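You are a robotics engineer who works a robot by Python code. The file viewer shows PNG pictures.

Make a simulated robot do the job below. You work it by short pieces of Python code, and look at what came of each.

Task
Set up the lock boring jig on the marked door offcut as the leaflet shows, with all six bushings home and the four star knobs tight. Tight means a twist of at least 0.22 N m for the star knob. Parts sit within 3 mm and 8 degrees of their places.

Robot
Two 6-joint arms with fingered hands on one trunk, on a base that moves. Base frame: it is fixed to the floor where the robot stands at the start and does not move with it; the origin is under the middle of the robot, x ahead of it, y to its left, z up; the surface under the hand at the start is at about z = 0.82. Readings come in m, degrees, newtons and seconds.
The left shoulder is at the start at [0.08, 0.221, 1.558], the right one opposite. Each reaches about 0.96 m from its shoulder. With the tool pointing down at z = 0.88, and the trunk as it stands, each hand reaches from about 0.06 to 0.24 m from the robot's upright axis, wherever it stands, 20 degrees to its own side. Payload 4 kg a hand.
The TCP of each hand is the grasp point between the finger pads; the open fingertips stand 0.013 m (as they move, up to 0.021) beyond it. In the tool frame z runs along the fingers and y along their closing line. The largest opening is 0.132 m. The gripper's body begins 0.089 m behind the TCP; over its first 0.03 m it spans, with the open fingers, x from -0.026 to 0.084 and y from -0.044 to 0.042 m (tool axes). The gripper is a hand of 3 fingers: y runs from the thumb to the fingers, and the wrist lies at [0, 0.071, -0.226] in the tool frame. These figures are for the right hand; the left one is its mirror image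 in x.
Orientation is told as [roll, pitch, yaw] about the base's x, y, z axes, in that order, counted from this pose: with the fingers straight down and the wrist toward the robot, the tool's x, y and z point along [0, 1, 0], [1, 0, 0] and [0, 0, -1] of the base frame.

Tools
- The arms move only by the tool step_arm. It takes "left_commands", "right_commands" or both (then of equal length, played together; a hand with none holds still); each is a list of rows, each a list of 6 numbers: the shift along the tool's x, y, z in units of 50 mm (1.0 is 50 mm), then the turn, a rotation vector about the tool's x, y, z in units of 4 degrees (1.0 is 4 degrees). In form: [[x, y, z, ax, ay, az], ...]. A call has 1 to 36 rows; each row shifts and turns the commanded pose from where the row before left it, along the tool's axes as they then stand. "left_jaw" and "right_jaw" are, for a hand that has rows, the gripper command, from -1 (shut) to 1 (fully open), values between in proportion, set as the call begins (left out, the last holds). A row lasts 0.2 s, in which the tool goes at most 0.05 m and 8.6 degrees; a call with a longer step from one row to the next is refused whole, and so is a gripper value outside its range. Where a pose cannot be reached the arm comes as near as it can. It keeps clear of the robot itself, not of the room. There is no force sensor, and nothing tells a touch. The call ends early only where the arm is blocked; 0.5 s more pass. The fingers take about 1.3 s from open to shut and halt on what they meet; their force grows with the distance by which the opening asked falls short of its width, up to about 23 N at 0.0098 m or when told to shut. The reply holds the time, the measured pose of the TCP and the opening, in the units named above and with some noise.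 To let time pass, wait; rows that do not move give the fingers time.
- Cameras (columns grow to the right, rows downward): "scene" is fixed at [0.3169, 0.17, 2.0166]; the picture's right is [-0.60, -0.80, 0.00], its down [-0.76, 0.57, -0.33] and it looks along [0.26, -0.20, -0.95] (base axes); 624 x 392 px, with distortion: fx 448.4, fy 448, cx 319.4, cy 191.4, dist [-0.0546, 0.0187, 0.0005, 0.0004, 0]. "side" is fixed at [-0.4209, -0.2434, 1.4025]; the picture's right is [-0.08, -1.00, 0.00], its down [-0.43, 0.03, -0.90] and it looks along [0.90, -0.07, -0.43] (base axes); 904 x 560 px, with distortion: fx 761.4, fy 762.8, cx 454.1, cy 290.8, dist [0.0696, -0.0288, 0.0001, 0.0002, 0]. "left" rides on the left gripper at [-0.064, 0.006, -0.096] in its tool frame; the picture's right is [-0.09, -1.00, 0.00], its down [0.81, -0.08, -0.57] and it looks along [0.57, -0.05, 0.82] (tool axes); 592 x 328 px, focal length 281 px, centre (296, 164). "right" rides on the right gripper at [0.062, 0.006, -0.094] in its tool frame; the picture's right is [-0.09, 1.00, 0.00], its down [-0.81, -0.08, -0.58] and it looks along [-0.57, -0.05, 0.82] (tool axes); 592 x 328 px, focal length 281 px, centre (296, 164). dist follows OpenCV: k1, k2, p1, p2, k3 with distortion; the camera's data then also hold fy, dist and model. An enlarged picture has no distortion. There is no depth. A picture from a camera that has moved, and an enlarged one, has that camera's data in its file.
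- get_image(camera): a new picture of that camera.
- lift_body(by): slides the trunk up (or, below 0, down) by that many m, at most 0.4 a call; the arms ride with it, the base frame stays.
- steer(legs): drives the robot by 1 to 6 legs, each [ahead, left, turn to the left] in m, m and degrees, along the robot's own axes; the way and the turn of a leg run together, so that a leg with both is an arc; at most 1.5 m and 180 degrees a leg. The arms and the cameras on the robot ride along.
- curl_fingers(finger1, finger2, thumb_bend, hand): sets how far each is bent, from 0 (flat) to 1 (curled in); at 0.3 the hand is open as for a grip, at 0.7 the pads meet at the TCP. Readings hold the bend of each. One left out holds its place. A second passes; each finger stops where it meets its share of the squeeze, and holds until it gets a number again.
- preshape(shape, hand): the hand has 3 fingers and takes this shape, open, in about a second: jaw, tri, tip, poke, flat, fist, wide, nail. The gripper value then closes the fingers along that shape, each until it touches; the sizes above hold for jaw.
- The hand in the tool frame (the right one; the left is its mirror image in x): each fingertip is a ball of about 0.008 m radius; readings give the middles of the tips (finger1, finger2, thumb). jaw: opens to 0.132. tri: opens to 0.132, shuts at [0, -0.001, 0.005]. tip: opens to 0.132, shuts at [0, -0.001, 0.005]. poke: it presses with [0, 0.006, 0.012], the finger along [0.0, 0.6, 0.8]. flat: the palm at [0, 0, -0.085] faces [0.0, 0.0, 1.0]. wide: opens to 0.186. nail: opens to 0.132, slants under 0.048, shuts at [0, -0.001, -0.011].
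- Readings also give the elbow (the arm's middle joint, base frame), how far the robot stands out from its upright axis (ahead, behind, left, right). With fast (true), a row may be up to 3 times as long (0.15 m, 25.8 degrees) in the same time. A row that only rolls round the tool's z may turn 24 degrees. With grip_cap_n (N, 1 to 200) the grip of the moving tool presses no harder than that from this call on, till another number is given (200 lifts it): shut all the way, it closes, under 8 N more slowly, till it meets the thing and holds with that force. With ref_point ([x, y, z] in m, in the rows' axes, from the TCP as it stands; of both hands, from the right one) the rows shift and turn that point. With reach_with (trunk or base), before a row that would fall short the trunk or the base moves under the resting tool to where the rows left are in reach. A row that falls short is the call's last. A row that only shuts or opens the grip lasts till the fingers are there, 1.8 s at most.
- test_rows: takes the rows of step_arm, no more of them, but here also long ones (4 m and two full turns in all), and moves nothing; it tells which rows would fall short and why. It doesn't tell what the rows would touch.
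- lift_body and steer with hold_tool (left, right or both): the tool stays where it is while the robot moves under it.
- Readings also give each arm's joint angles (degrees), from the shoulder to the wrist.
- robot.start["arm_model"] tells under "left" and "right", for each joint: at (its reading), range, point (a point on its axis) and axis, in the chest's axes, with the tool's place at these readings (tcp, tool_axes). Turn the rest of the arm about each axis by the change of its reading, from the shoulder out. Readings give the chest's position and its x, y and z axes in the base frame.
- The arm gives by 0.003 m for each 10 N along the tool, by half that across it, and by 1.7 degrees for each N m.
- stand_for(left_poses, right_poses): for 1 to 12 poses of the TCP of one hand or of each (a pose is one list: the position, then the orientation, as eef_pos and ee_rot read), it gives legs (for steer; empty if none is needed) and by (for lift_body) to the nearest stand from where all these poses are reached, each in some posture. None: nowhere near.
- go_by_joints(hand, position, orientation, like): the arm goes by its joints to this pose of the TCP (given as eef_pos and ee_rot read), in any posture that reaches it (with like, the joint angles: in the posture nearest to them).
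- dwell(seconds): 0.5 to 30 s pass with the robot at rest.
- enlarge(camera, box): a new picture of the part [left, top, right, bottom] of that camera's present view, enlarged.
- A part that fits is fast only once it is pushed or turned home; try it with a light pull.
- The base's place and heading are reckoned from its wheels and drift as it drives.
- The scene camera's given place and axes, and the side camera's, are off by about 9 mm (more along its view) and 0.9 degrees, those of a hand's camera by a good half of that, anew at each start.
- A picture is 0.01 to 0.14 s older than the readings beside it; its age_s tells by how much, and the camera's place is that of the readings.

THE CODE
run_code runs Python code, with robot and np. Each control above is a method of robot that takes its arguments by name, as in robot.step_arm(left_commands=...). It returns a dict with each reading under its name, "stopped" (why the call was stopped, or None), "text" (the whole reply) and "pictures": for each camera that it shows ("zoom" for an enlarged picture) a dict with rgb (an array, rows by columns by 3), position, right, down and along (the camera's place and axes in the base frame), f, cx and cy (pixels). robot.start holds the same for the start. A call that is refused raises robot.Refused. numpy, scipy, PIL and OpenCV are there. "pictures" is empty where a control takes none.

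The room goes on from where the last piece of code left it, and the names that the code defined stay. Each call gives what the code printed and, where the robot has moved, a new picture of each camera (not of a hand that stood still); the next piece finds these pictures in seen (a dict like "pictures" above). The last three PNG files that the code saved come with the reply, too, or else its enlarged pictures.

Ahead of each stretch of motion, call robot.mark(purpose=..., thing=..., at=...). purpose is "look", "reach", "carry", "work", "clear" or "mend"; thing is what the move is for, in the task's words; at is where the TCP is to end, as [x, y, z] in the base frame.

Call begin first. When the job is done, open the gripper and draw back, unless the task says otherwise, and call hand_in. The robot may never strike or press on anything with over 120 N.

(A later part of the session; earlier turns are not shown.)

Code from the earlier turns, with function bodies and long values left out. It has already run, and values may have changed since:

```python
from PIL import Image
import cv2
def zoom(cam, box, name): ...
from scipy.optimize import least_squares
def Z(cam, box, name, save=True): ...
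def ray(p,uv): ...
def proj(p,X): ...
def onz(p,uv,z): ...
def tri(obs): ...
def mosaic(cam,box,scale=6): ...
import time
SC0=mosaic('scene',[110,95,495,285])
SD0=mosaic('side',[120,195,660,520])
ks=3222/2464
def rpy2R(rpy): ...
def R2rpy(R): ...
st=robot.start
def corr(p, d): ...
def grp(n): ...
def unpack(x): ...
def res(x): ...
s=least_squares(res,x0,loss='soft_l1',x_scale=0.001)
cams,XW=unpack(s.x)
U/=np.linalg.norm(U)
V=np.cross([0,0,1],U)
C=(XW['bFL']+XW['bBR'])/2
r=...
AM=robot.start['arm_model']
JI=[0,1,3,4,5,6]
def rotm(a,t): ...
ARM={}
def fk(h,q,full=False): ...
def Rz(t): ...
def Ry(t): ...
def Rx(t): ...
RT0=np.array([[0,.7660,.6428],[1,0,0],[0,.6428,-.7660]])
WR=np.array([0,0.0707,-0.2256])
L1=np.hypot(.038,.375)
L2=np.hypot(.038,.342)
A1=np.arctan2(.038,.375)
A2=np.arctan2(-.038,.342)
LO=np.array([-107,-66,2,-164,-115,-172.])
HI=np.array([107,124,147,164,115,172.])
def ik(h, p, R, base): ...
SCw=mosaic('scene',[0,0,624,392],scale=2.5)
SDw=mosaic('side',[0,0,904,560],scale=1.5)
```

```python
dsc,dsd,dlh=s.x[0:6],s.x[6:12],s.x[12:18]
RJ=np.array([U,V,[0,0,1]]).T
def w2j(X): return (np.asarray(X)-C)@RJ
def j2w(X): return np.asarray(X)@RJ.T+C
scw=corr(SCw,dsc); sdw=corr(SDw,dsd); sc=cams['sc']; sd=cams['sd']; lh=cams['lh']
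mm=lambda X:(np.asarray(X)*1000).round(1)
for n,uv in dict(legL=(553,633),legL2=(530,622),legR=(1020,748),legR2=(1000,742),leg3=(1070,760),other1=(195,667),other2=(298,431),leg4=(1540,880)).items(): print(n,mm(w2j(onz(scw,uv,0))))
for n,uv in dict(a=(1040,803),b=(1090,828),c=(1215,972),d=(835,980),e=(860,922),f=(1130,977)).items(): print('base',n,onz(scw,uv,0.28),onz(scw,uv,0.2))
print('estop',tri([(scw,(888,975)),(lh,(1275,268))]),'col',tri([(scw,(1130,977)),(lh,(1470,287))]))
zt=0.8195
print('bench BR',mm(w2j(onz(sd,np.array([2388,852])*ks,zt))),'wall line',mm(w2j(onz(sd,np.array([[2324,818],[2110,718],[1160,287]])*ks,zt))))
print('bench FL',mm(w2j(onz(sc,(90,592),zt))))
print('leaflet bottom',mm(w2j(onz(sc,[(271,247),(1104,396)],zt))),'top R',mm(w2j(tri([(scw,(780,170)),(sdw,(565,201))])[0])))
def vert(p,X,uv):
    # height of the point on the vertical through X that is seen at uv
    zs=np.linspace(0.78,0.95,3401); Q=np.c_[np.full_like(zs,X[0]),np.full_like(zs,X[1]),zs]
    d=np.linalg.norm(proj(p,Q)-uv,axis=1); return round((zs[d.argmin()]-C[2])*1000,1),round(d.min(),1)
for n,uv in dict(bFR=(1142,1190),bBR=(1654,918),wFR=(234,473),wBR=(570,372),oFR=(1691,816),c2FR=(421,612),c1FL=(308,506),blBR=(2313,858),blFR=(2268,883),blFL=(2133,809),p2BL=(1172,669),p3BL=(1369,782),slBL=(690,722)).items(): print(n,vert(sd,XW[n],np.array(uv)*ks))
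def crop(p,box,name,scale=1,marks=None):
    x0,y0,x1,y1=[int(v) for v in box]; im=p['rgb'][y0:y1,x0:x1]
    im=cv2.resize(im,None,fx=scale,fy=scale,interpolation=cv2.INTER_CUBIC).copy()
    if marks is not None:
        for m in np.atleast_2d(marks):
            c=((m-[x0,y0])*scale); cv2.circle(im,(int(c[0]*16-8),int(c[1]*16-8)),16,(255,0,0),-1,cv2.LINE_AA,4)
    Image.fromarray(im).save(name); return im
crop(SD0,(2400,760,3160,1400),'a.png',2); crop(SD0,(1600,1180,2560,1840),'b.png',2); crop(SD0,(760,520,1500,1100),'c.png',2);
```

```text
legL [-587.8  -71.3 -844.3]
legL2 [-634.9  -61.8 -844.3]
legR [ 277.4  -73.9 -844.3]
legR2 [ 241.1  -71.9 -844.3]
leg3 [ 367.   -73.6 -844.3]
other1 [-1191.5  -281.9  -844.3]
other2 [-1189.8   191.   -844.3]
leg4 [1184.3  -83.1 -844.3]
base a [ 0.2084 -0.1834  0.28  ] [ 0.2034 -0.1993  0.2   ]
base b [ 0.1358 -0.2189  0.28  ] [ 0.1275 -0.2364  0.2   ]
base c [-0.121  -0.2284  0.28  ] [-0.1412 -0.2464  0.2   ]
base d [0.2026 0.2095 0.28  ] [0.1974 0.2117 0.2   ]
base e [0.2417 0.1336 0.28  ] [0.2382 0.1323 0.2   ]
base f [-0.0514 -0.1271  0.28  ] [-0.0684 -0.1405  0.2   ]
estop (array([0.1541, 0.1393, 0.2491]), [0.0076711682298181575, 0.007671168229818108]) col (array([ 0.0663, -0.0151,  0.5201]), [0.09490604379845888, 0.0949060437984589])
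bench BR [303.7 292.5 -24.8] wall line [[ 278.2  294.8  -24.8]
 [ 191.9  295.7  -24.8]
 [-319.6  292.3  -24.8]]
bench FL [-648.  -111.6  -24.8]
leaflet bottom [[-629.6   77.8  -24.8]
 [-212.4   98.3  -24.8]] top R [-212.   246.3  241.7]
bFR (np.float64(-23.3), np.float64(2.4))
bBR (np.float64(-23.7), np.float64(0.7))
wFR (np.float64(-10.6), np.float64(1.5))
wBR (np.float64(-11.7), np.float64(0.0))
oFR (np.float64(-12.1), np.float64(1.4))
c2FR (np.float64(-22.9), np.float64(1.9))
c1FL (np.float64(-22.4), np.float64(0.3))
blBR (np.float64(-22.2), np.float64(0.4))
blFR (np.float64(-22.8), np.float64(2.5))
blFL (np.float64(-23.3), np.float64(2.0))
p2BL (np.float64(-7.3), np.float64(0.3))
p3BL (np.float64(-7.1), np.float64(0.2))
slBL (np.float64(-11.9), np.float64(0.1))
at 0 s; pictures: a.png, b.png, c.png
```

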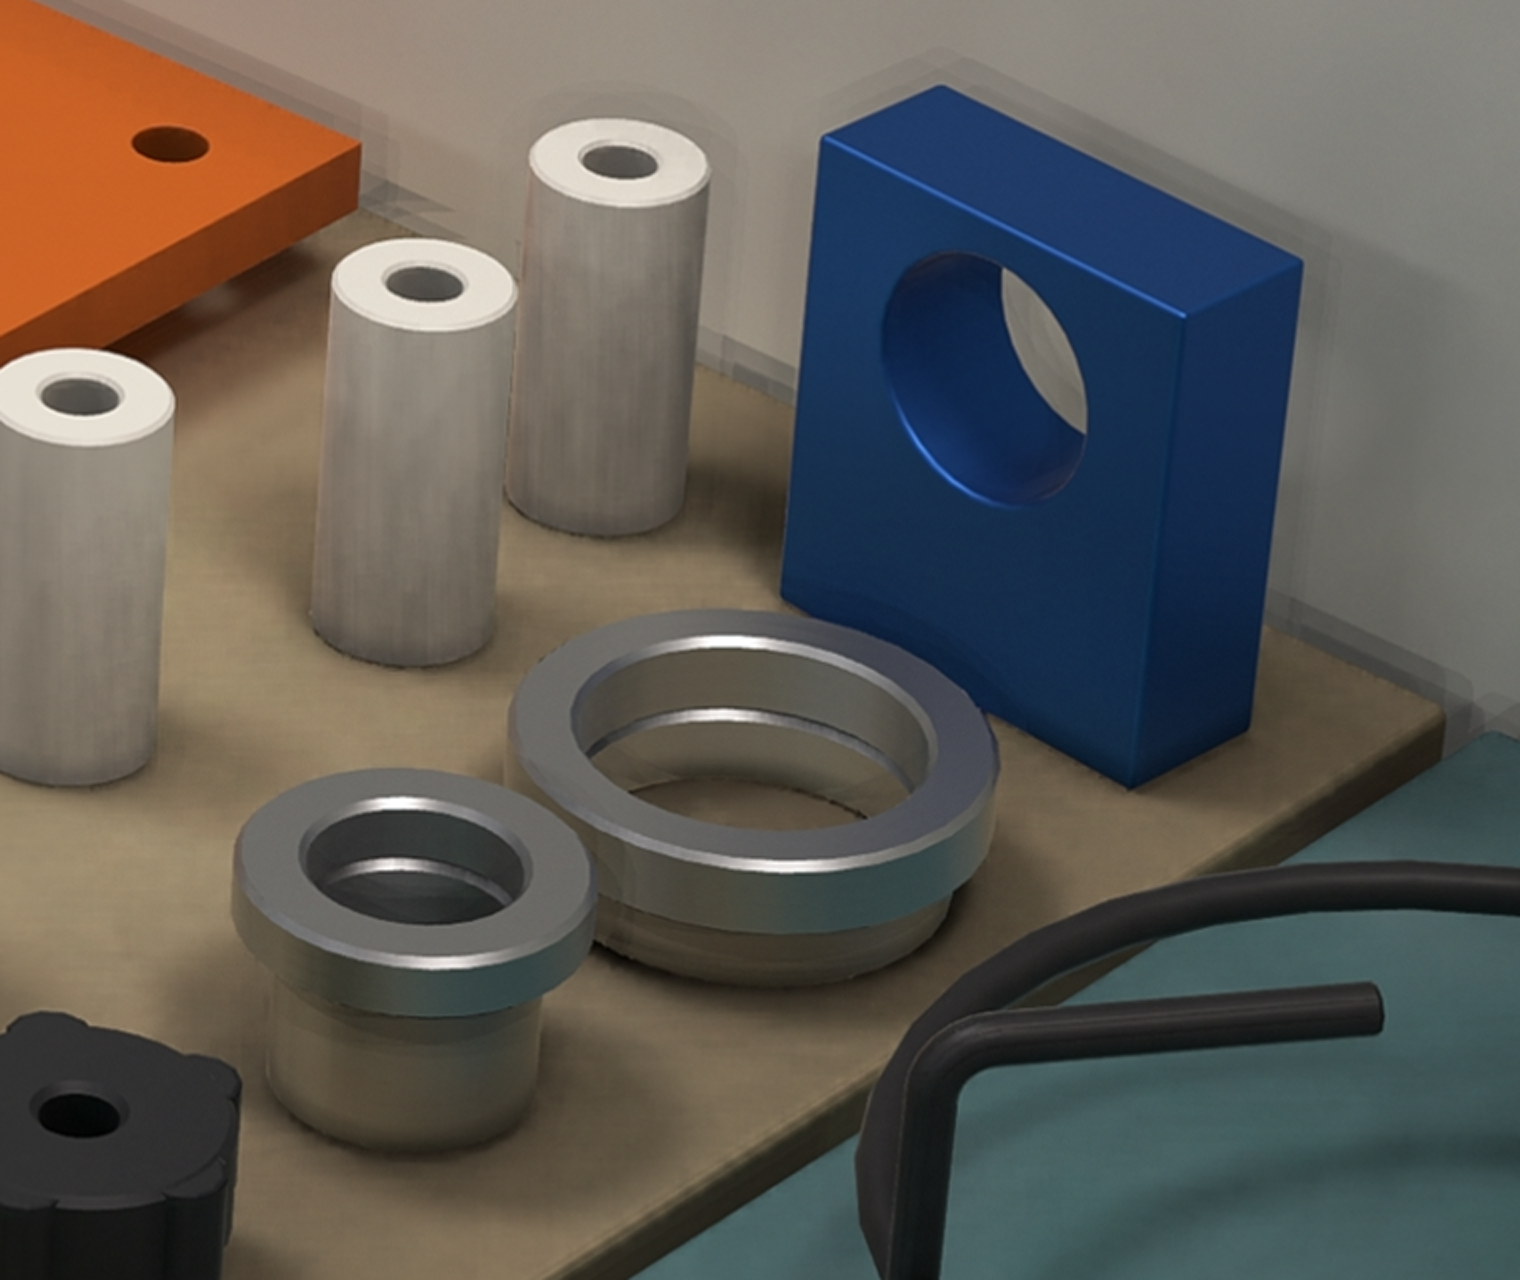

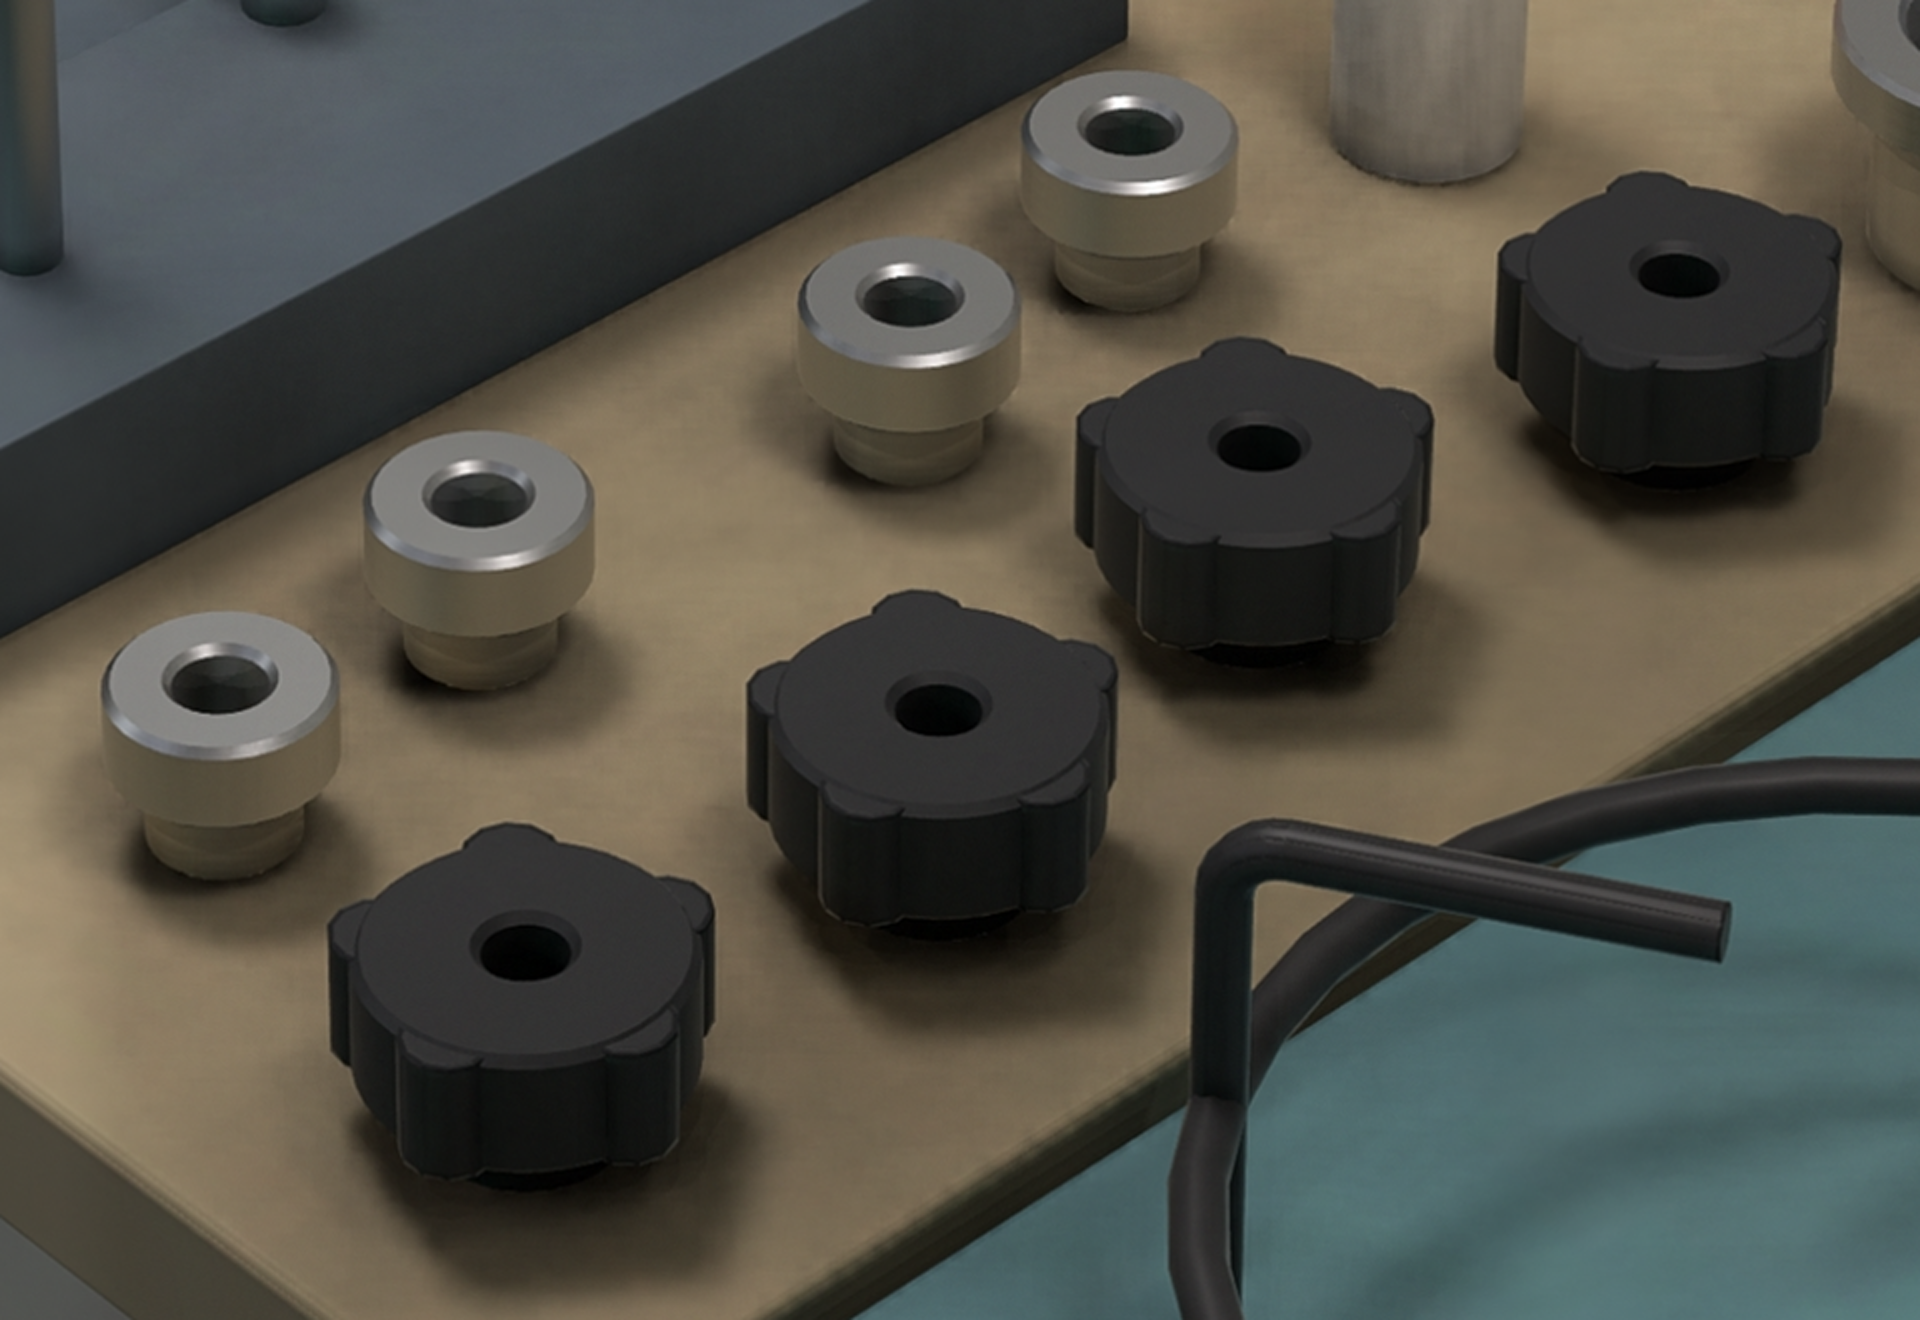

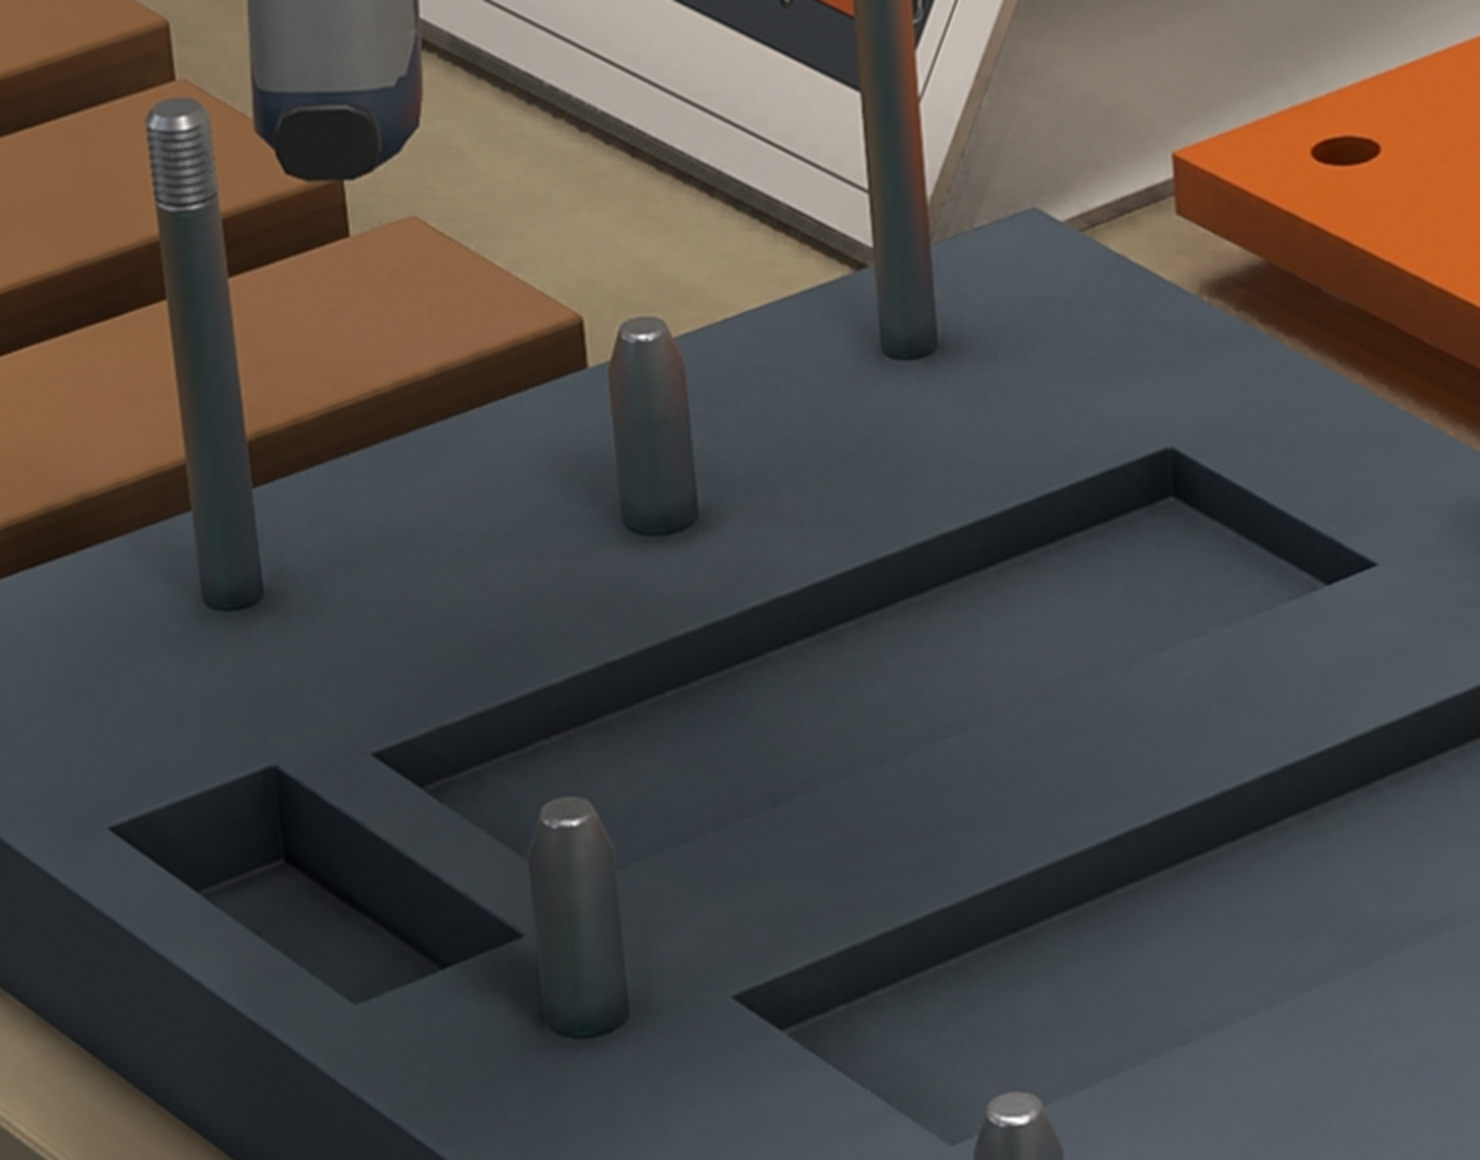

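```python
from scipy.ndimage import map_coordinates, gaussian_filter
# ---- everything below in the jig frame, mm ----
def jcam(p):   # world picture (already corrected) -> jig-frame camera
    q=dict(p); q['position']=w2j(p['position'])*1000
    for k in ['right','down','along']: q[k]=p[k]@RJ
    R=np.array([q['right'],q['down'],q['along']]); u_,_,vt=np.linalg.svd(R); R=u_@vt
    q['right'],q['down'],q['along']=R
    return q
def ln(A,B,n,m=0.06):
    A=np.array(A,float);B=np.array(B,float); t=np.linspace(m,1-m,n)[:,None]
    return A+t*(B-A), np.tile((B-A)/np.linalg.norm(B-A),(n,1))
def rect(cu,cv,z,a,b,step=5,n=None):
    c=[(cu-a/2,cv-b/2,z),(cu+a/2,cv-b/2,z),(cu+a/2,cv+b/2,z),(cu-a/2,cv+b/2,z)]
    return [ln(c[i],c[(i+1)%4],n[i%2]) for i in range(4)]
def circ(c,r,n=24,axis='z',a0=0,a1=360):
    t=np.radians(np.linspace(a0,a1,n,endpoint=(a1-a0)<360)); co,si,z=np.cos(t),np.sin(t),0*t
    if axis=='z': return np.array(c,float)+r*np.c_[co,si,z], np.c_[-si,co,z]
    return np.array(c,float)+r*np.c_[co,z,si], np.c_[-si,z,co]
def cyl(A,B,r,cp,n=6):
    A=np.array(A,float);B=np.array(B,float); a=(B-A)/np.linalg.norm(B-A); d=cp-A; d=d-a*(d@a); D=np.linalg.norm(d); d/=D; e=np.cross(a,d)
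    s_=min(r/D,0.99); c_=np.sqrt(1-s_*s_)
    return [ln(A+r*(s_*d+g*c_*e),B+r*(s_*d+g*c_*e),n,0.0) for g in(1,-1)]
def arc(c,r,cp,near=True,half=70,n=12):
    a=np.degrees(np.arctan2(cp[1]-c[1],cp[0]-c[0]))+(0 if near else 180); return circ(c,r,n,'z',a-half,a+half)
def cat(L): return np.concatenate([l[0] for l in L]),np.concatenate([l[1] for l in L])
def xf(PT,R,t): return PT[0]@R.T+t, PT[1]@R.T
def smooth(p,sig=1.0):
    if p.get('_sig')!=sig: p['_g']=gaussian_filter(p['rgb'].astype(np.float32),(sig,sig,0)); p['_sig']=sig
    return p['_g']
def measure(p,X,T,k,thr=2.0,sig=1.0,src=None):
    g=smooth(src if src is not None else p,sig); uv=proj(p,X); t=proj(p,X+0.2*T)-uv; t/=np.linalg.norm(t,axis=1,keepdims=True)+1e-12; n=np.c_[-t[:,1],t[:,0]]
    ss=np.arange(-k-1,k+1.01,0.5); tt=np.array([-2,-1,0,1,2.])
    Q=uv[:,None,None,:]+ss[None,:,None,None]*n[:,None,None,:]+tt[None,None,:,None]*t[:,None,None,:]-0.5
    pr=np.stack([map_coordinates(g[...,c],[Q[...,1],Q[...,0]],order=1,mode='nearest') for c in range(3)],-1).mean(2)
    gr=np.linalg.norm(pr[:,2:]-pr[:,:-2],axis=-1)/np.sqrt(3); sm=ss[1:-1]
    pk=np.zeros_like(gr,bool); pk[:,1:-1]=(gr[:,1:-1]>=gr[:,:-2])&(gr[:,1:-1]>gr[:,2:])
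    sc_=np.where(pk,gr*np.exp(-0.5*(sm/(0.7*k))**2),0); i=np.clip(sc_.argmax(1),1,len(sm)-2); ar=np.arange(len(X))
    a,b,c=gr[ar,i-1],gr[ar,i],gr[ar,i+1]; off=sm[i]+0.5*np.clip(0.5*(a-c)/(a-2*b+c-1e-9),-1,1)
    H,W=g.shape[:2]; ok=(sc_.max(1)>0)&(b>thr)&(uv[:,0]>k+4)&(uv[:,0]<W-k-4)&(uv[:,1]>k+4)&(uv[:,1]<H-k-4)&((X-p['position'])@p['along']>20)
    if p.get('mask') is not None:
        ii=np.clip(uv.astype(int),0,[W-1,H-1]); ok&=~p['mask'][ii[:,1],ii[:,0]]
    return uv+off[:,None]*n,n,ok
def polymask(p,polys):
    m=np.zeros(p['rgb'].shape[:2],np.uint8)
    for q in polys: cv2.fillPoly(m,[np.array(q,np.int32)],1)
    return m>0
def overlay(p,X,name,box=None,scale=1,ok=None,rad=1.2):
    uv=proj(p,X); H,W=p['rgb'].shape[:2]
    if box is None: box=(0,0,W,H)
    if isinstance(box,str): lo=np.maximum(uv.min(0)-40,0); hi=np.minimum(uv.max(0)+40,[W,H]); box=(*lo,*hi)
    x0,y0,x1,y1=[int(v) for v in box]; im=cv2.resize(p['rgb'][y0:y1,x0:x1],None,fx=scale,fy=scale,interpolation=cv2.INTER_CUBIC).copy()
    for i,m in enumerate(uv):
        if not(x0<m[0]<x1 and y0<m[1]<y1): continue
        c=(m-[x0,y0])*scale; cv2.circle(im,(int(c[0]*16-8),int(c[1]*16-8)),int(16*rad),(0,255,0) if ok is None or ok[i] else (255,0,0),-1,cv2.LINE_AA,4)
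    if name: Image.fromarray(im).save(name)
    return im
def dcam(p,d):  # shift mm, rotation in mrad
    return corr(p,np.r_[d[:3],np.asarray(d[3:6])/1000])
D=dict(bL=350,bW=194,pw=45.5,pl=121.5,pv=7.5,p1=-80,p2=0,p3=100,sw=57.5,sl=23.5,su=-80,sv=-75,stu=150,stv=52,sth=69.3,str=4,stt=2.7,pir=5,pit=2.9,pih=28.3,piu=131,piv=76,pi1=-30,pi2=60)
def studs(D): return {'FL':(-D['stu'],D['pv']-D['stv']),'FR':(D['stu'],D['pv']-D['stv']),'BL':(-D['stu'],D['pv']+D['stv']),'BR':(D['stu'],D['pv']+D['stv'])}
def pins(D): return [(-D['piu'],D['pv']),(D['piu'],D['pv'])]+[(D[a],D['pv']+g*D['piv']) for a in('pi1','pi2') for g in(1,-1)]
def m_base(D,cp,pockets=(1,2,3),slot=True,st_=True,pin_=True):
    L=rect(0,0,0,D['bL'],D['bW'],n=(50,30))
    for i in pockets: L+=rect(D['p%d'%i],D['pv'],0,D['pw'],D['pl'],n=(10,20))
    if slot: L+=rect(D['su'],D['sv'],0,D['sw'],D['sl'],n=(10,6))
    if st_:
        for u,v in studs(D).values(): L+=cyl((u,v,8),(u,v,54),D['str'],cp,8)+[arc((u,v,D['sth']),D['stt'],cp,False,50,5)]
    if pin_:
        for u,v in pins(D): L+=cyl((u,v,6),(u,v,18),D['pir'],cp,4)+[arc((u,v,D['pih']),D['pit'],cp,False,50,5)]
    return cat(L)
J={'sc':jcam(sc),'sd':jcam(sd),'lh':jcam(lh)}
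J['sc']['mask']=polymask(J['sc'],[[(1085,200),(1290,115),(1375,290),(1410,400),(1480,362),(1545,400),(1500,470),(1475,530),(1460,650),(1490,740),(1560,990),(1660,1162),(1180,1162),(1205,780),(1225,720),(1180,540),(1100,440)]])
J['lh']['mask']=polymask(J['lh'],[[(0,600),(130,390),(250,290),(400,290),(450,480),(440,984),(0,984)],[(1330,984),(1330,460),(1500,450),(1776,984)]])
J['sd']['mask']=polymask(J['sd'],[np.array([(0,0),(40,0),(130,480),(420,1020),(440,1490),(0,1490)])*ks,np.array([(600,0),(840,0),(845,270),(750,270),(745,472),(672,472),(650,260)])*ks])
for k in J:
    X,T=m_base(D,J[k]['position']); m,n,ok=measure(J[k],X,T,5,1.0); overlay(J[k],X,k+'.png','auto',1,ok)
```

```text
at 0 s; pictures: sc.png, sd.png, lh.png
```

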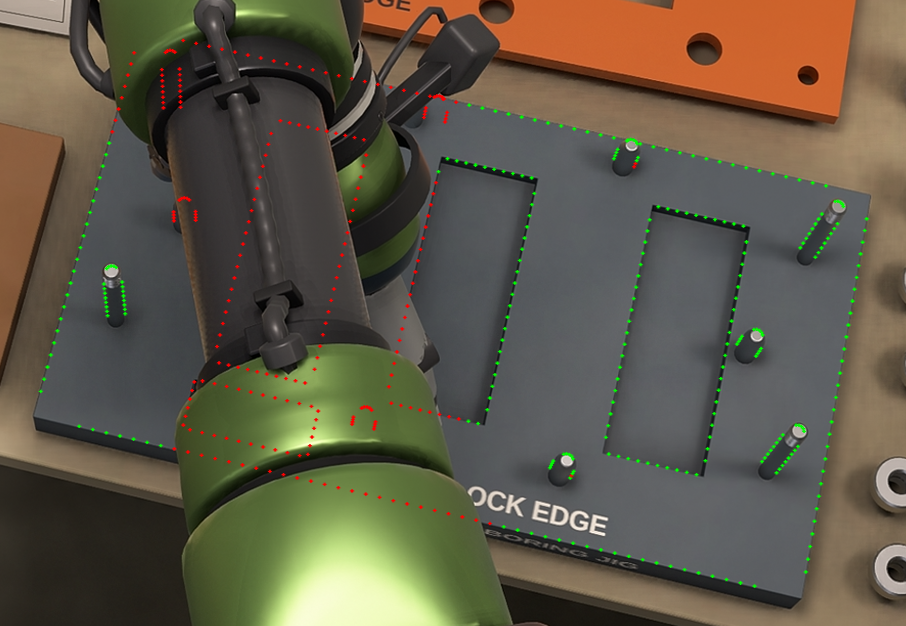

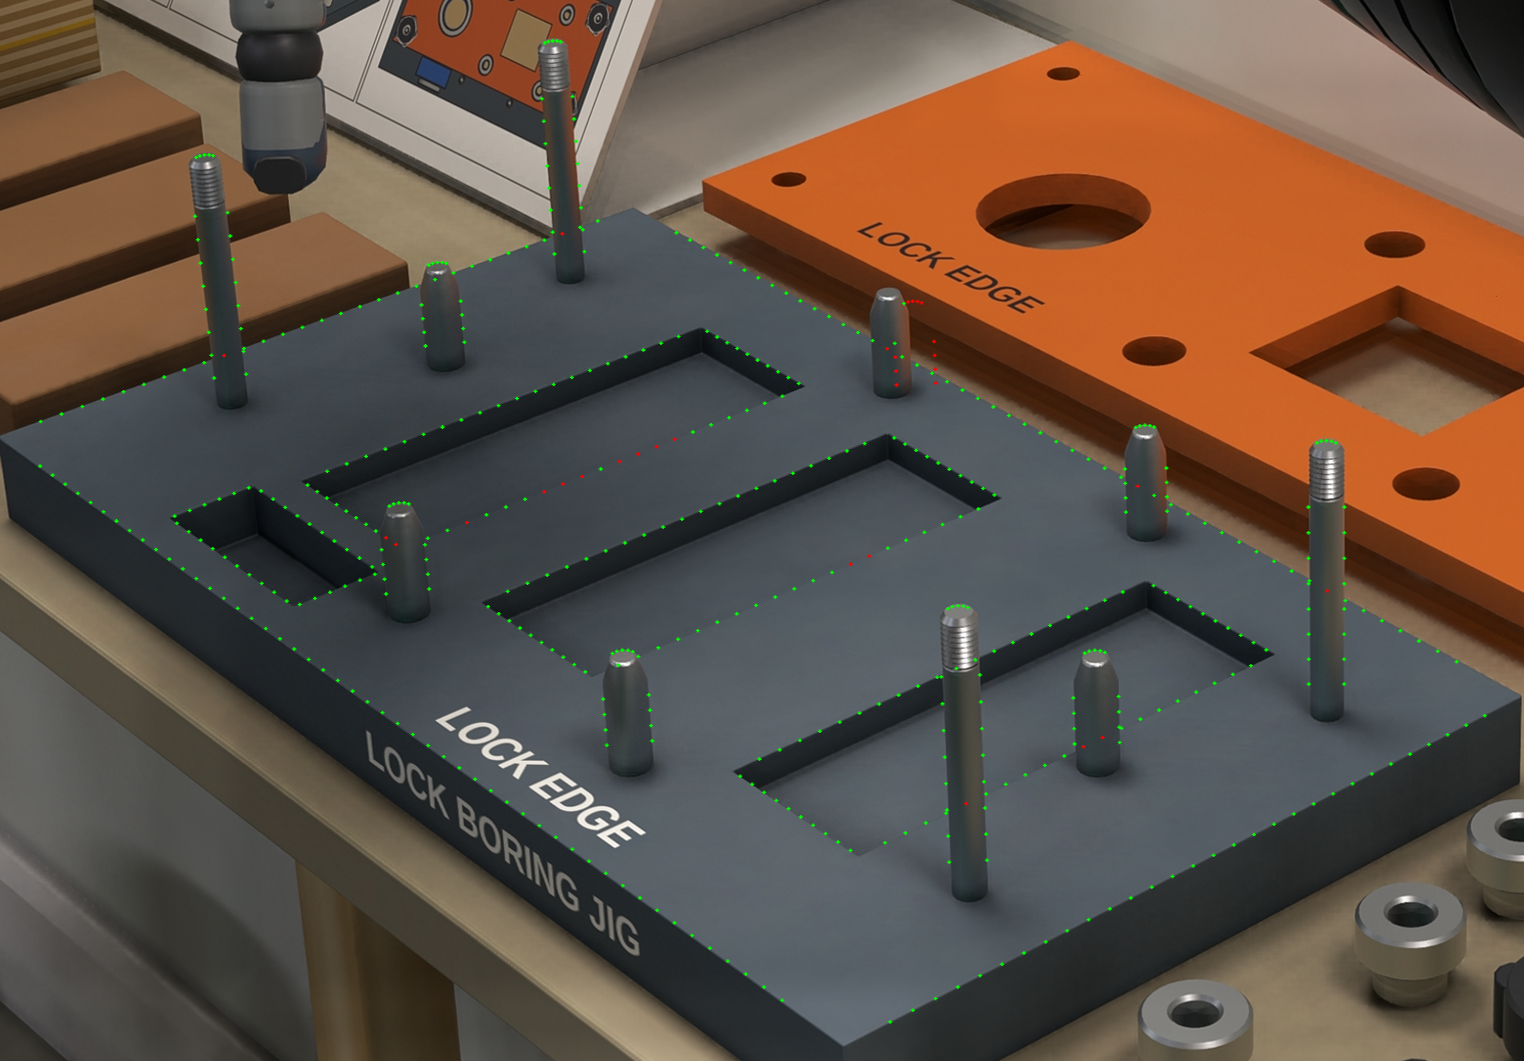

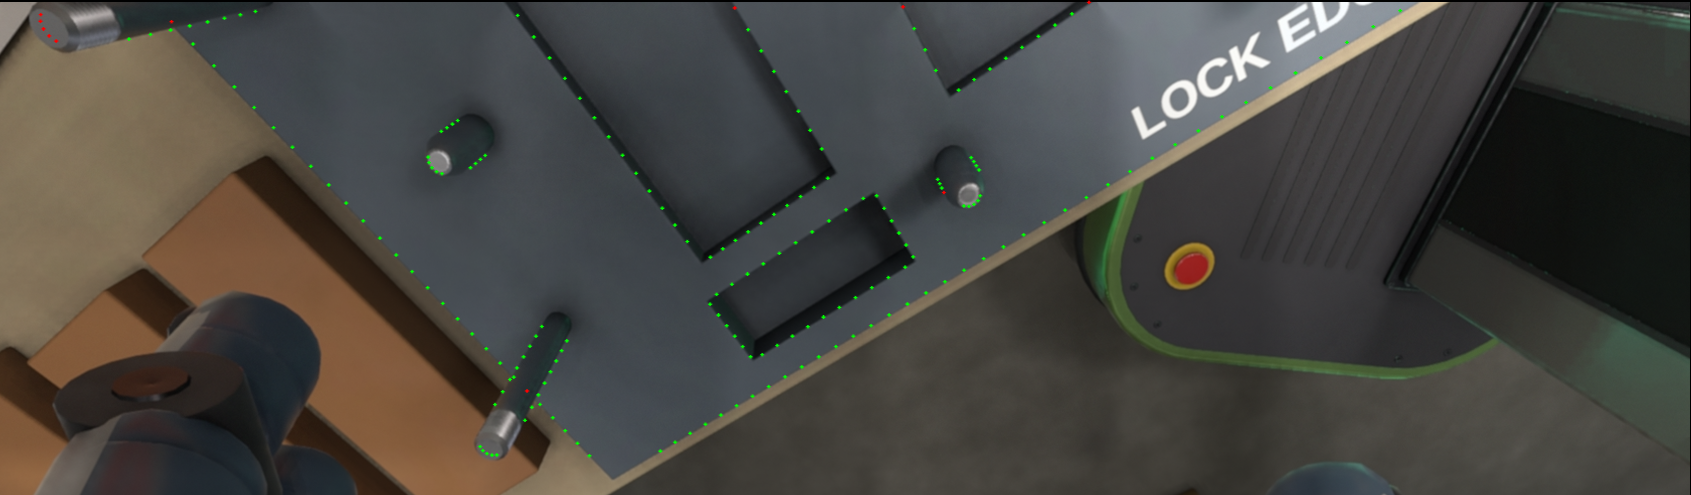

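```python
D['pi3']=-40
def pins(D): return [(-D['piu'],D['pv']),(D['piu'],D['pv']),(D['pi1'],D['pv']-D['piv']),(D['pi2'],D['pv']-D['piv']),(D['pi3'],D['pv']+D['piv']),(D['pi2'],D['pv']+D['piv'])]
XJ={n:w2j(X)*1000 for n,X in XW.items()}
D.update(zt=-24,cw=44,cl=120,cz=-5.5,wL=250,wW=140,wz=22.6,wH=35,oL=334,oW=140,oz=-1.6,oH=10,ohu=150,ohv=52,ohr=4.7,osu1=0,osu2=100,osv=45,osr=7.7,oqu=50,oqw=60,oqv=56,oru=-80,orv=0,orr=23,
  blw=55.5,blt=21.5,blz=40,blhz=-21,blhr=15.5,Sz=23.2,Sr=11,Sri=4.4,bz=-4.5,br=12,bri=4.5,bH=10,brb=7.7,kz=-2.4,kr=19,kri=4.5,mz=4.9,mr=19.5,mri=11,mH=8,mrb=15,lz=-3.4,lr=27.5,lri=19,lH=10,lrb=22.5)
for n,uv in dict(qBL=(1595,245),qBR=(1727,269),qFR=(1710,373),qFL=(1577,346)).items(): print(n,onz(J['sc'],uv,-1.6))
print(onz(J['sd'],np.array([[1239,480],[1372,480],[1305,451],[1305,509]])*ks,-1.6))
OB={'c1':[-342.7,-13.8,0.4],'c2':[-280.2,-22,0],'c3':[-218.5,-22.2,0.3],'w':[-510.2,-21.5,0],'o':[-14.8,198.5,1.65],'bl':[263.9,260.8,-4.8]}
for n in ['S1','S2','S3','S4','b1','b2','b3','b4','k1','k2','k3','k4','mb','lb']: OB[n]=[XJ[n][0],XJ[n][1],0]
def box_edges(a,b,H,cp,n=(10,20),vert=True,bottom=False):
    L=rect(0,0,0,a,b,n=n)
    c=[(-a/2,-b/2),(a/2,-b/2),(a/2,b/2),(-a/2,b/2)]; vis=[cp[1]<-b/2,cp[0]>a/2,cp[1]>b/2,cp[0]<-a/2]
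    for i in range(4):
        if vert and (vis[i] or vis[i-1]): L.append(ln((*c[i],0),(*c[i],-H),4,0.2))
        if bottom and vis[i]: L.append(ln((*c[i],-H),(*c[(i+1)%4],-H),n[i%2]))
    return L
def m_part(n,D,cp,held=False):
    # local frame: origin at top centre; cp camera position in that frame
    t=n[0] if n not in('bl','mb','lb') else n
    if t=='c': return cat(box_edges(D['cw'],D['cl'],18,cp,vert=True,bottom=held))
    if t=='w': return cat(box_edges(D['wL'],D['wW'],D['wH'],cp,(40,25),bottom=held))
    if t=='o':
        L=box_edges(D['oL'],D['oW'],D['oH'],cp,(50,25),bottom=True)+rect(D['oqu'],0,0,D['oqw'],D['oqv'],n=(10,10))+[circ((D['oru'],D['orv'],0),D['orr'],32)]
        for a in(1,-1):
            for b in(1,-1): L.append(circ((a*D['ohu'],b*D['ohv'],0),D['ohr'],12)); L.append(circ((D['osu1'] if a>0 else D['osu2'],b*D['osv'],0),D['osr'],16))
        return cat(L)
    if t=='bl':
        L=box_edges(D['blw'],D['blt'],62,cp,(14,7),vert=False,bottom=held)
        a,b=D['blw'],D['blt']; c=[(-a/2,-b/2),(a/2,-b/2),(a/2,b/2),(-a/2,b/2)]; vis=[cp[1]<-b/2,cp[0]>a/2,cp[1]>b/2,cp[0]<-a/2]
        L+=[ln((*c[i],0),(*c[i],-62),12) for i in range(4) if vis[i] or vis[i-1]]
        if vis[0]: L.append(circ((0,-b/2,D['blhz']),D['blhr'],28,'y'))
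        return cat(L)
    if t=='S': return cat([arc((0,0,-0.5),D['Sr'],cp,False,80,12),circ((0,0,-0.5),D['Sri'],14)]+cyl((0,0,-4),(0,0,-42),D['Sr'],cp,8)+([arc((0,0,-46.5),D['Sr'],cp,True,70,10)] if held else []))
    if t=='k': return cat([circ((0,0,-1),D['kri'],16)])
    p={'b':'b','mb':'m','lb':'l'}[t]; H={'b':20,'m':29,'l':20}[p]
    L=[arc((0,0,-1),D[p+'r'],cp,False,85,16),arc((0,0,-D[p+'H']),D[p+'r'],cp,True,75,14),arc((0,0,0),D[p+'ri']+1,cp,True,60,8)]
    if cp[2]<np.hypot(cp[0],cp[1])*1.5: L+=cyl((0,0,-2),(0,0,-D[p+'H']+1),D[p+'r'],cp,3)+cyl((0,0,-D[p+'H']-6),(0,0,-H+2),D[p+'rb'],cp,3)
    return cat(L)
ZK={'c':'cz','w':'wz','o':'oz','bl':'blz','S':'Sz','b':'bz','k':'kz','mb':'mz','lb':'lz'}
def m_obj(n,D,pose,cp):
    t=n[0] if n not in('bl','mb','lb') else n
    R=Rz(np.radians(pose[2])); o=np.array([pose[0],pose[1],D[ZK[t]]])
    return xf(m_part(n,D,R.T@(cp-o)),R,o)
def fit(terms,x0,ks_=(6,3,2),prior=None,thr=1.5,fs=0.5,verbose=True):
    # terms: list of (img, fun(x)->(cam,(X,T)))
    x=np.array(x0,float)
    for k in ks_:
        M=[]
        for img,f in terms:
            c,(X,T)=f(x); c=dict(c); c['mask']=img.get('mask'); M.append(measure(c,X,T,k,thr,src=img))
        def r(x):
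            out=[]
            for (img,f),(m,n,ok) in zip(terms,M):
                c,(X,T)=f(x); out.append((((proj(c,X)-m)*n).sum(1))[ok] if len(X)==len(m) else np.full(ok.sum(),9.))
            if prior is not None: out.append(prior(x))
            return np.concatenate(out)
        sol=least_squares(r,x,loss='cauchy',f_scale=max(fs,k/5),diff_step=None,x_scale=1.0,max_nfev=25); x=sol.x
        if verbose: print('k',k,'n',len(sol.fun),'med',np.median(np.abs(sol.fun)).round(3),'inl',(np.abs(sol.fun)<1).mean().round(2))
    return x,sol,M
for k in ['sc','sd']:
    X,T=cat([m_obj(n,D,OB[n],J[k]['position']) for n in OB]); overlay(J[k],X,k+'.png',None,1)
```

```text
qBL [  1.9609 222.5544  -1.6   ]
qBR [ 66.5481 225.2066  -1.6   ]
qFR [ 68.5212 169.1777  -1.6   ]
qFL [  4.082  167.8429  -1.6   ]
[[-110.6086  168.0253   -1.6   ]
 [ -77.4449  203.6293   -1.6   ]
 [-113.1206  201.5727   -1.6   ]
 [ -75.8245  170.3484   -1.6   ]]
at 0 s; pictures: none, as the robot has not moved
```

```python
D.update(oqw=64.5,oqv=55.5,orr=24,oru=-80,orv=-10)
for k in J:
    J[k]['mask']=J[k]['mask']
vis={'sc':list(OB),'sd':list(OB),'lh':['c3','c2']}
dk=[k for k in D if k not in('stu','zt')]; on=list(OB)
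def unp(x):
    cs={k:dcam(J[k],x[6*i:6*i+6]) for i,k in enumerate(['sc','sd','lh'])}
    Dd=dict(D); Dd.update({k:D[k]+x[18+i] for i,k in enumerate(dk)})
    o=x[18+len(dk):].reshape(-1,3)
    return cs,Dd,{n:np.array(OB[n])+o[i] for i,n in enumerate(on)}
_c={}
def cached(x):
    key=x.tobytes()
    if _c.get('k')!=key: _c['k']=key; _c['v']=unp(x)
    return _c['v']
def mk(k):
    def f(x):
        cs,Dd,O=cached(x); cp=cs[k]['position']
        return cs[k],cat([m_base(Dd,cp)]+[m_obj(n,Dd,O[n],cp) for n in vis[k]])
    return f
t0=time.time()
N=18+len(dk)+3*len(on)
x,sol,M=fit([(J[k],mk(k)) for k in J],np.zeros(N),(6,4),prior=lambda x:x/10)
print(time.time()-t0)
cs,Dd,O=unp(x)
print(x[:18].reshape(3,6)); print({k:round(v,2) for k,v in Dd.items()}); print({n:v.round(2) for n,v in O.items()})
for i,k in enumerate(['sc','sd']):
    c,(X,T)=mk(k)(x); m,n,ok=M[i]; e=np.abs(((proj(c,X)-m)*n).sum(1)); overlay(c,X,k+'.png',None,1,ok&(e<1.2))
```

```text
k 6 n 3683 med 0.209 inl 0.91
k 4 n 3679 med 0.191 inl 0.92
149.611252784729
[[-5.207   1.8385 -2.0739 -0.9892 -4.248  -0.7948]
 [-1.269   0.2674  0.7414 -0.9813 -0.6793 -0.6856]
 [ 0.4825  1.0565 -1.5453 -5.7633  2.2695  0.7892]]
{'bL': np.float64(349.58), 'bW': np.float64(194.85), 'pw': np.float64(45.96), 'pl': np.float64(121.78), 'pv': np.float64(7.41), 'p1': np.float64(-79.92), 'p2': np.float64(0.06), 'p3': np.float64(100.02), 'sw': np.float64(57.33), 'sl': np.float64(23.39), 'su': np.float64(-80.01), 'sv': np.float64(-75.12), 'stu': 150, 'stv': np.float64(51.99), 'sth': np.float64(69.57), 'str': np.float64(3.83), 'stt': np.float64(3.16), 'pir': np.float64(4.92), 'pit': np.float64(2.32), 'pih': np.float64(28.73), 'piu': np.float64(130.96), 'piv': np.float64(75.95), 'pi1': np.float64(-30.17), 'pi2': np.float64(59.97), 'pi3':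 np.float64(-39.96), 'zt': -24, 'cw': np.float64(43.79), 'cl': np.float64(119.83), 'cz': np.float64(-4.71), 'wL': np.float64(248.94), 'wW': np.float64(138.77), 'wz': np.float64(22.97), 'wH': np.float64(35.03), 'oL': np.float64(333.65), 'oW': np.float64(139.67), 'oz': np.float64(-1.83), 'oH': np.float64(9.76), 'ohu': np.float64(149.93), 'ohv': np.float64(51.95), 'ohr': np.float64(4.83), 'osu1': np.float64(0.04), 'osu2': np.float64(100.01), 'osv': np.float64(40.97), 'osr': np.float64(8.31), 'oqu': np.float64(49.92), 'oqw': np.float64(64.03), 'oqv': np.float64(58.41), 'oru': np.float64(-79.99), 'orv': np.float64(-9.95), 'orr': np.float64(24.43), 'blw': np.float64(55.35), 'blt': np.float64(21.45), 'blz': np.float64(40.27), 'blhz': np.float64(-20.76), 'blhr': np.float64(15.8), 'Sz': np.float64(23.64), 'Sr': np.float64(10.95), 'Sri': np.float64(4.5), 'bz': np.float64(-3.83), 'br': np.float64(11.79), 'bri': np.float64(4.91), 'bH': np.float64(9.43), 'brb': np.float64(8.02), 'kz': np.float64(-1.43), 'kr': np.float64(19.0), 'kri': np.float64(4.35), 'mz': np.float64(5.74), 'mr': np.float64(19.76), 'mri': np.float64(11.95), 'mH': np.float64(7.49), 'mrb': np.float64(14.97), 'lz': np.float64(-3.76), 'lr': np.float64(27.76), 'lri': np.float64(19.9), 'lH': np.float64(9.36), 'lrb': np.float64(22.5)}
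{'c1': array([-342.56,  -13.82,    0.58]), 'c2': array([-280.2 ,  -22.49,    0.21]), 'c3': array([-218.08,  -22.47,    0.14]), 'w': array([-508.5 ,  -21.66,   -0.16]), 'o': array([-14.47, 198.24,   1.57]), 'bl': array([263.58, 260.53,  -4.74]), 'S1': array([211.43, 108.27,   0.01]), 'S2': array([196.92, 164.7 ,  -0.  ]), 'S3': array([207.18, 214.5 ,   0.01]), 'S4': array([203.96, 255.31,   0.01]), 'b1': array([215.64, -73.14,   0.  ]), 'b2': array([210.11, -33.72,   0.  ]), 'b3': array([214.84,  23.41,  -0.  ]), 'b4': array([208.14,  63.54,  -0.  ]), 'k1': array([270.05, -80.71,   0.02]), 'k2': array([270.06, -25.77,   0.01]), 'k3': array([261.13,  29.09,  -0.11]), 'k4': array([270.09,  84.17,  -0.45]), 'mb': array([270.01, 139.13,   0.  ]), 'lb': array([270.12, 200.  ,   0.  ])}
at 0 s; pictures: none, as the robot has not moved
```

```python
D=dict(Dd); OB={n:v.copy() for n,v in O.items()}
CAM={k:{a:cs[k][a] for a in ['position','right','down','along']} for k in cs}
def fixcam(p):
    q=dict(p); q.update(CAM[{'scene':'sc','side':'sd'}[p['cam']]]); return q
a=fixcam(Z('side',[200,380,440,560],'a')); b=fixcam(Z('scene',[80,110,180,180],'b')); c=fixcam(Z('right',[150,100,592,328],'c'))if False else Z('right',[150,60,592,328],'c')
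```

```text
at 0 s; pictures: a.png, b.png, c.png
```

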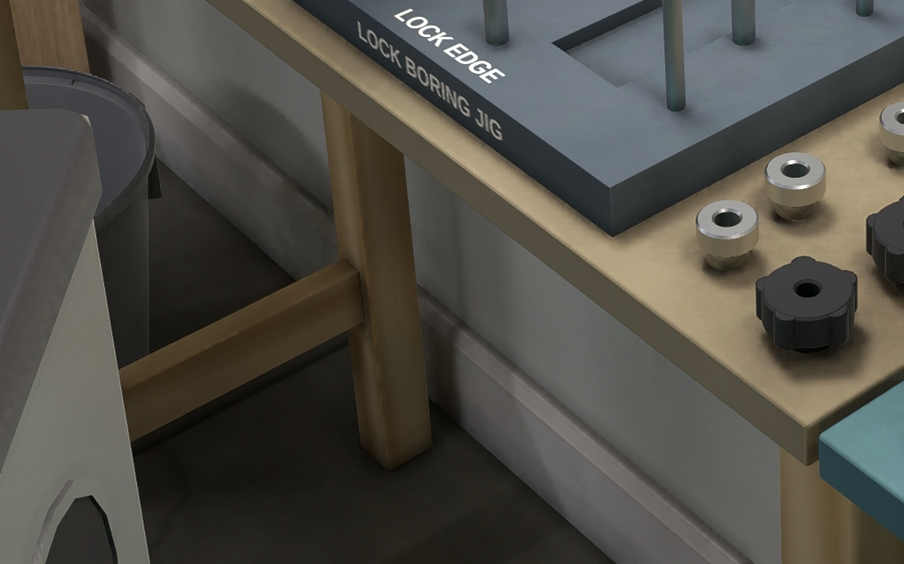

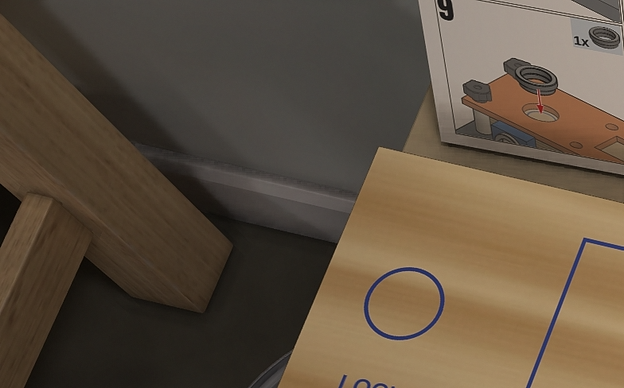

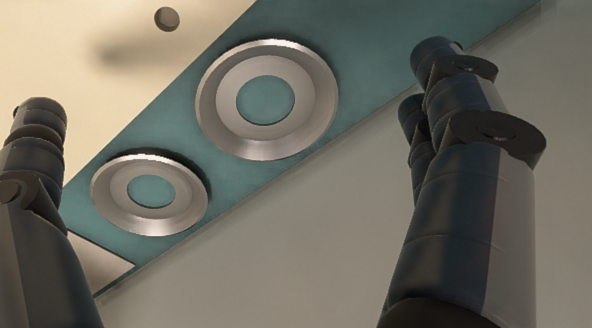

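```python
print(onz(a,[(180,180),(290,272),(450,418),(600,553)],-843.5), onz(b,[(250,224),(330,243)],-843.5), onz(a,[(390,470),(432,448),(362,447)],-843.5))
def line_tri(p1,uv1,p2,uv2):
    # a line along u: intersect in the (v,z) plane
    d1=ray(p1,uv1)[1:]; d2=ray(p2,uv2)[1:]; t=np.linalg.solve(np.c_[d1,-d2],(p2['position']-p1['position'])[1:]); return p1['position'][1:]+t[0]*d1
print('top of skirting at wall',line_tri(a,(600,428),b,(300,182)),'front edge',line_tri(a,(600,455),b,(300,200)))
print(J['sc']['position'],J['sd']['position'])
SDc=fixcam(SD0); SCc=fixcam(SC0)
print('bench back',onz(SDc,np.array([[2388,852],[2324,818],[2110,718],[1160,287]])*ks,-23.6))
print('leaflet',onz(SCc,[(271,247),(1104,396)],-23.6),onz(SDc,np.array([(1157,306),(1031,472)])*ks,-22))
```

```text
[[-1060.1876   280.6792  -843.5   ]
 [ -864.2601   284.8561  -843.5   ]
 [ -601.8797   281.6669  -843.5   ]
 [ -392.6449   280.315   -843.5   ]] [[-1174.2441   279.3173  -843.5   ]
 [-1098.2797   278.9073  -843.5   ]] [[-583.6821  210.6534 -843.5   ]
 [-581.8477  250.2733 -843.5   ]
 [-622.5074  208.5436 -843.5   ]]
top of skirting at wall [ 282.9949 -714.7663] front edge [ 269.8793 -722.143 ]
[ -22.0613 -391.3453 1170.7747] [ 798.4234 -543.406   557.1877]
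bench back [[ 304.7687  290.3086  -23.6   ]
 [ 279.3003  292.587   -23.6   ]
 [ 193.3417  293.4761  -23.6   ]
 [-315.9941  289.9934  -23.6   ]]
leaflet [[-626.1799   76.4031  -23.6   ]
 [-211.4493   97.2163  -23.6   ]] [[-297.4086  274.0462  -22.    ]
 [-202.585   140.0876  -22.    ]]
at 0 s; pictures: none, as the robot has not moved
```

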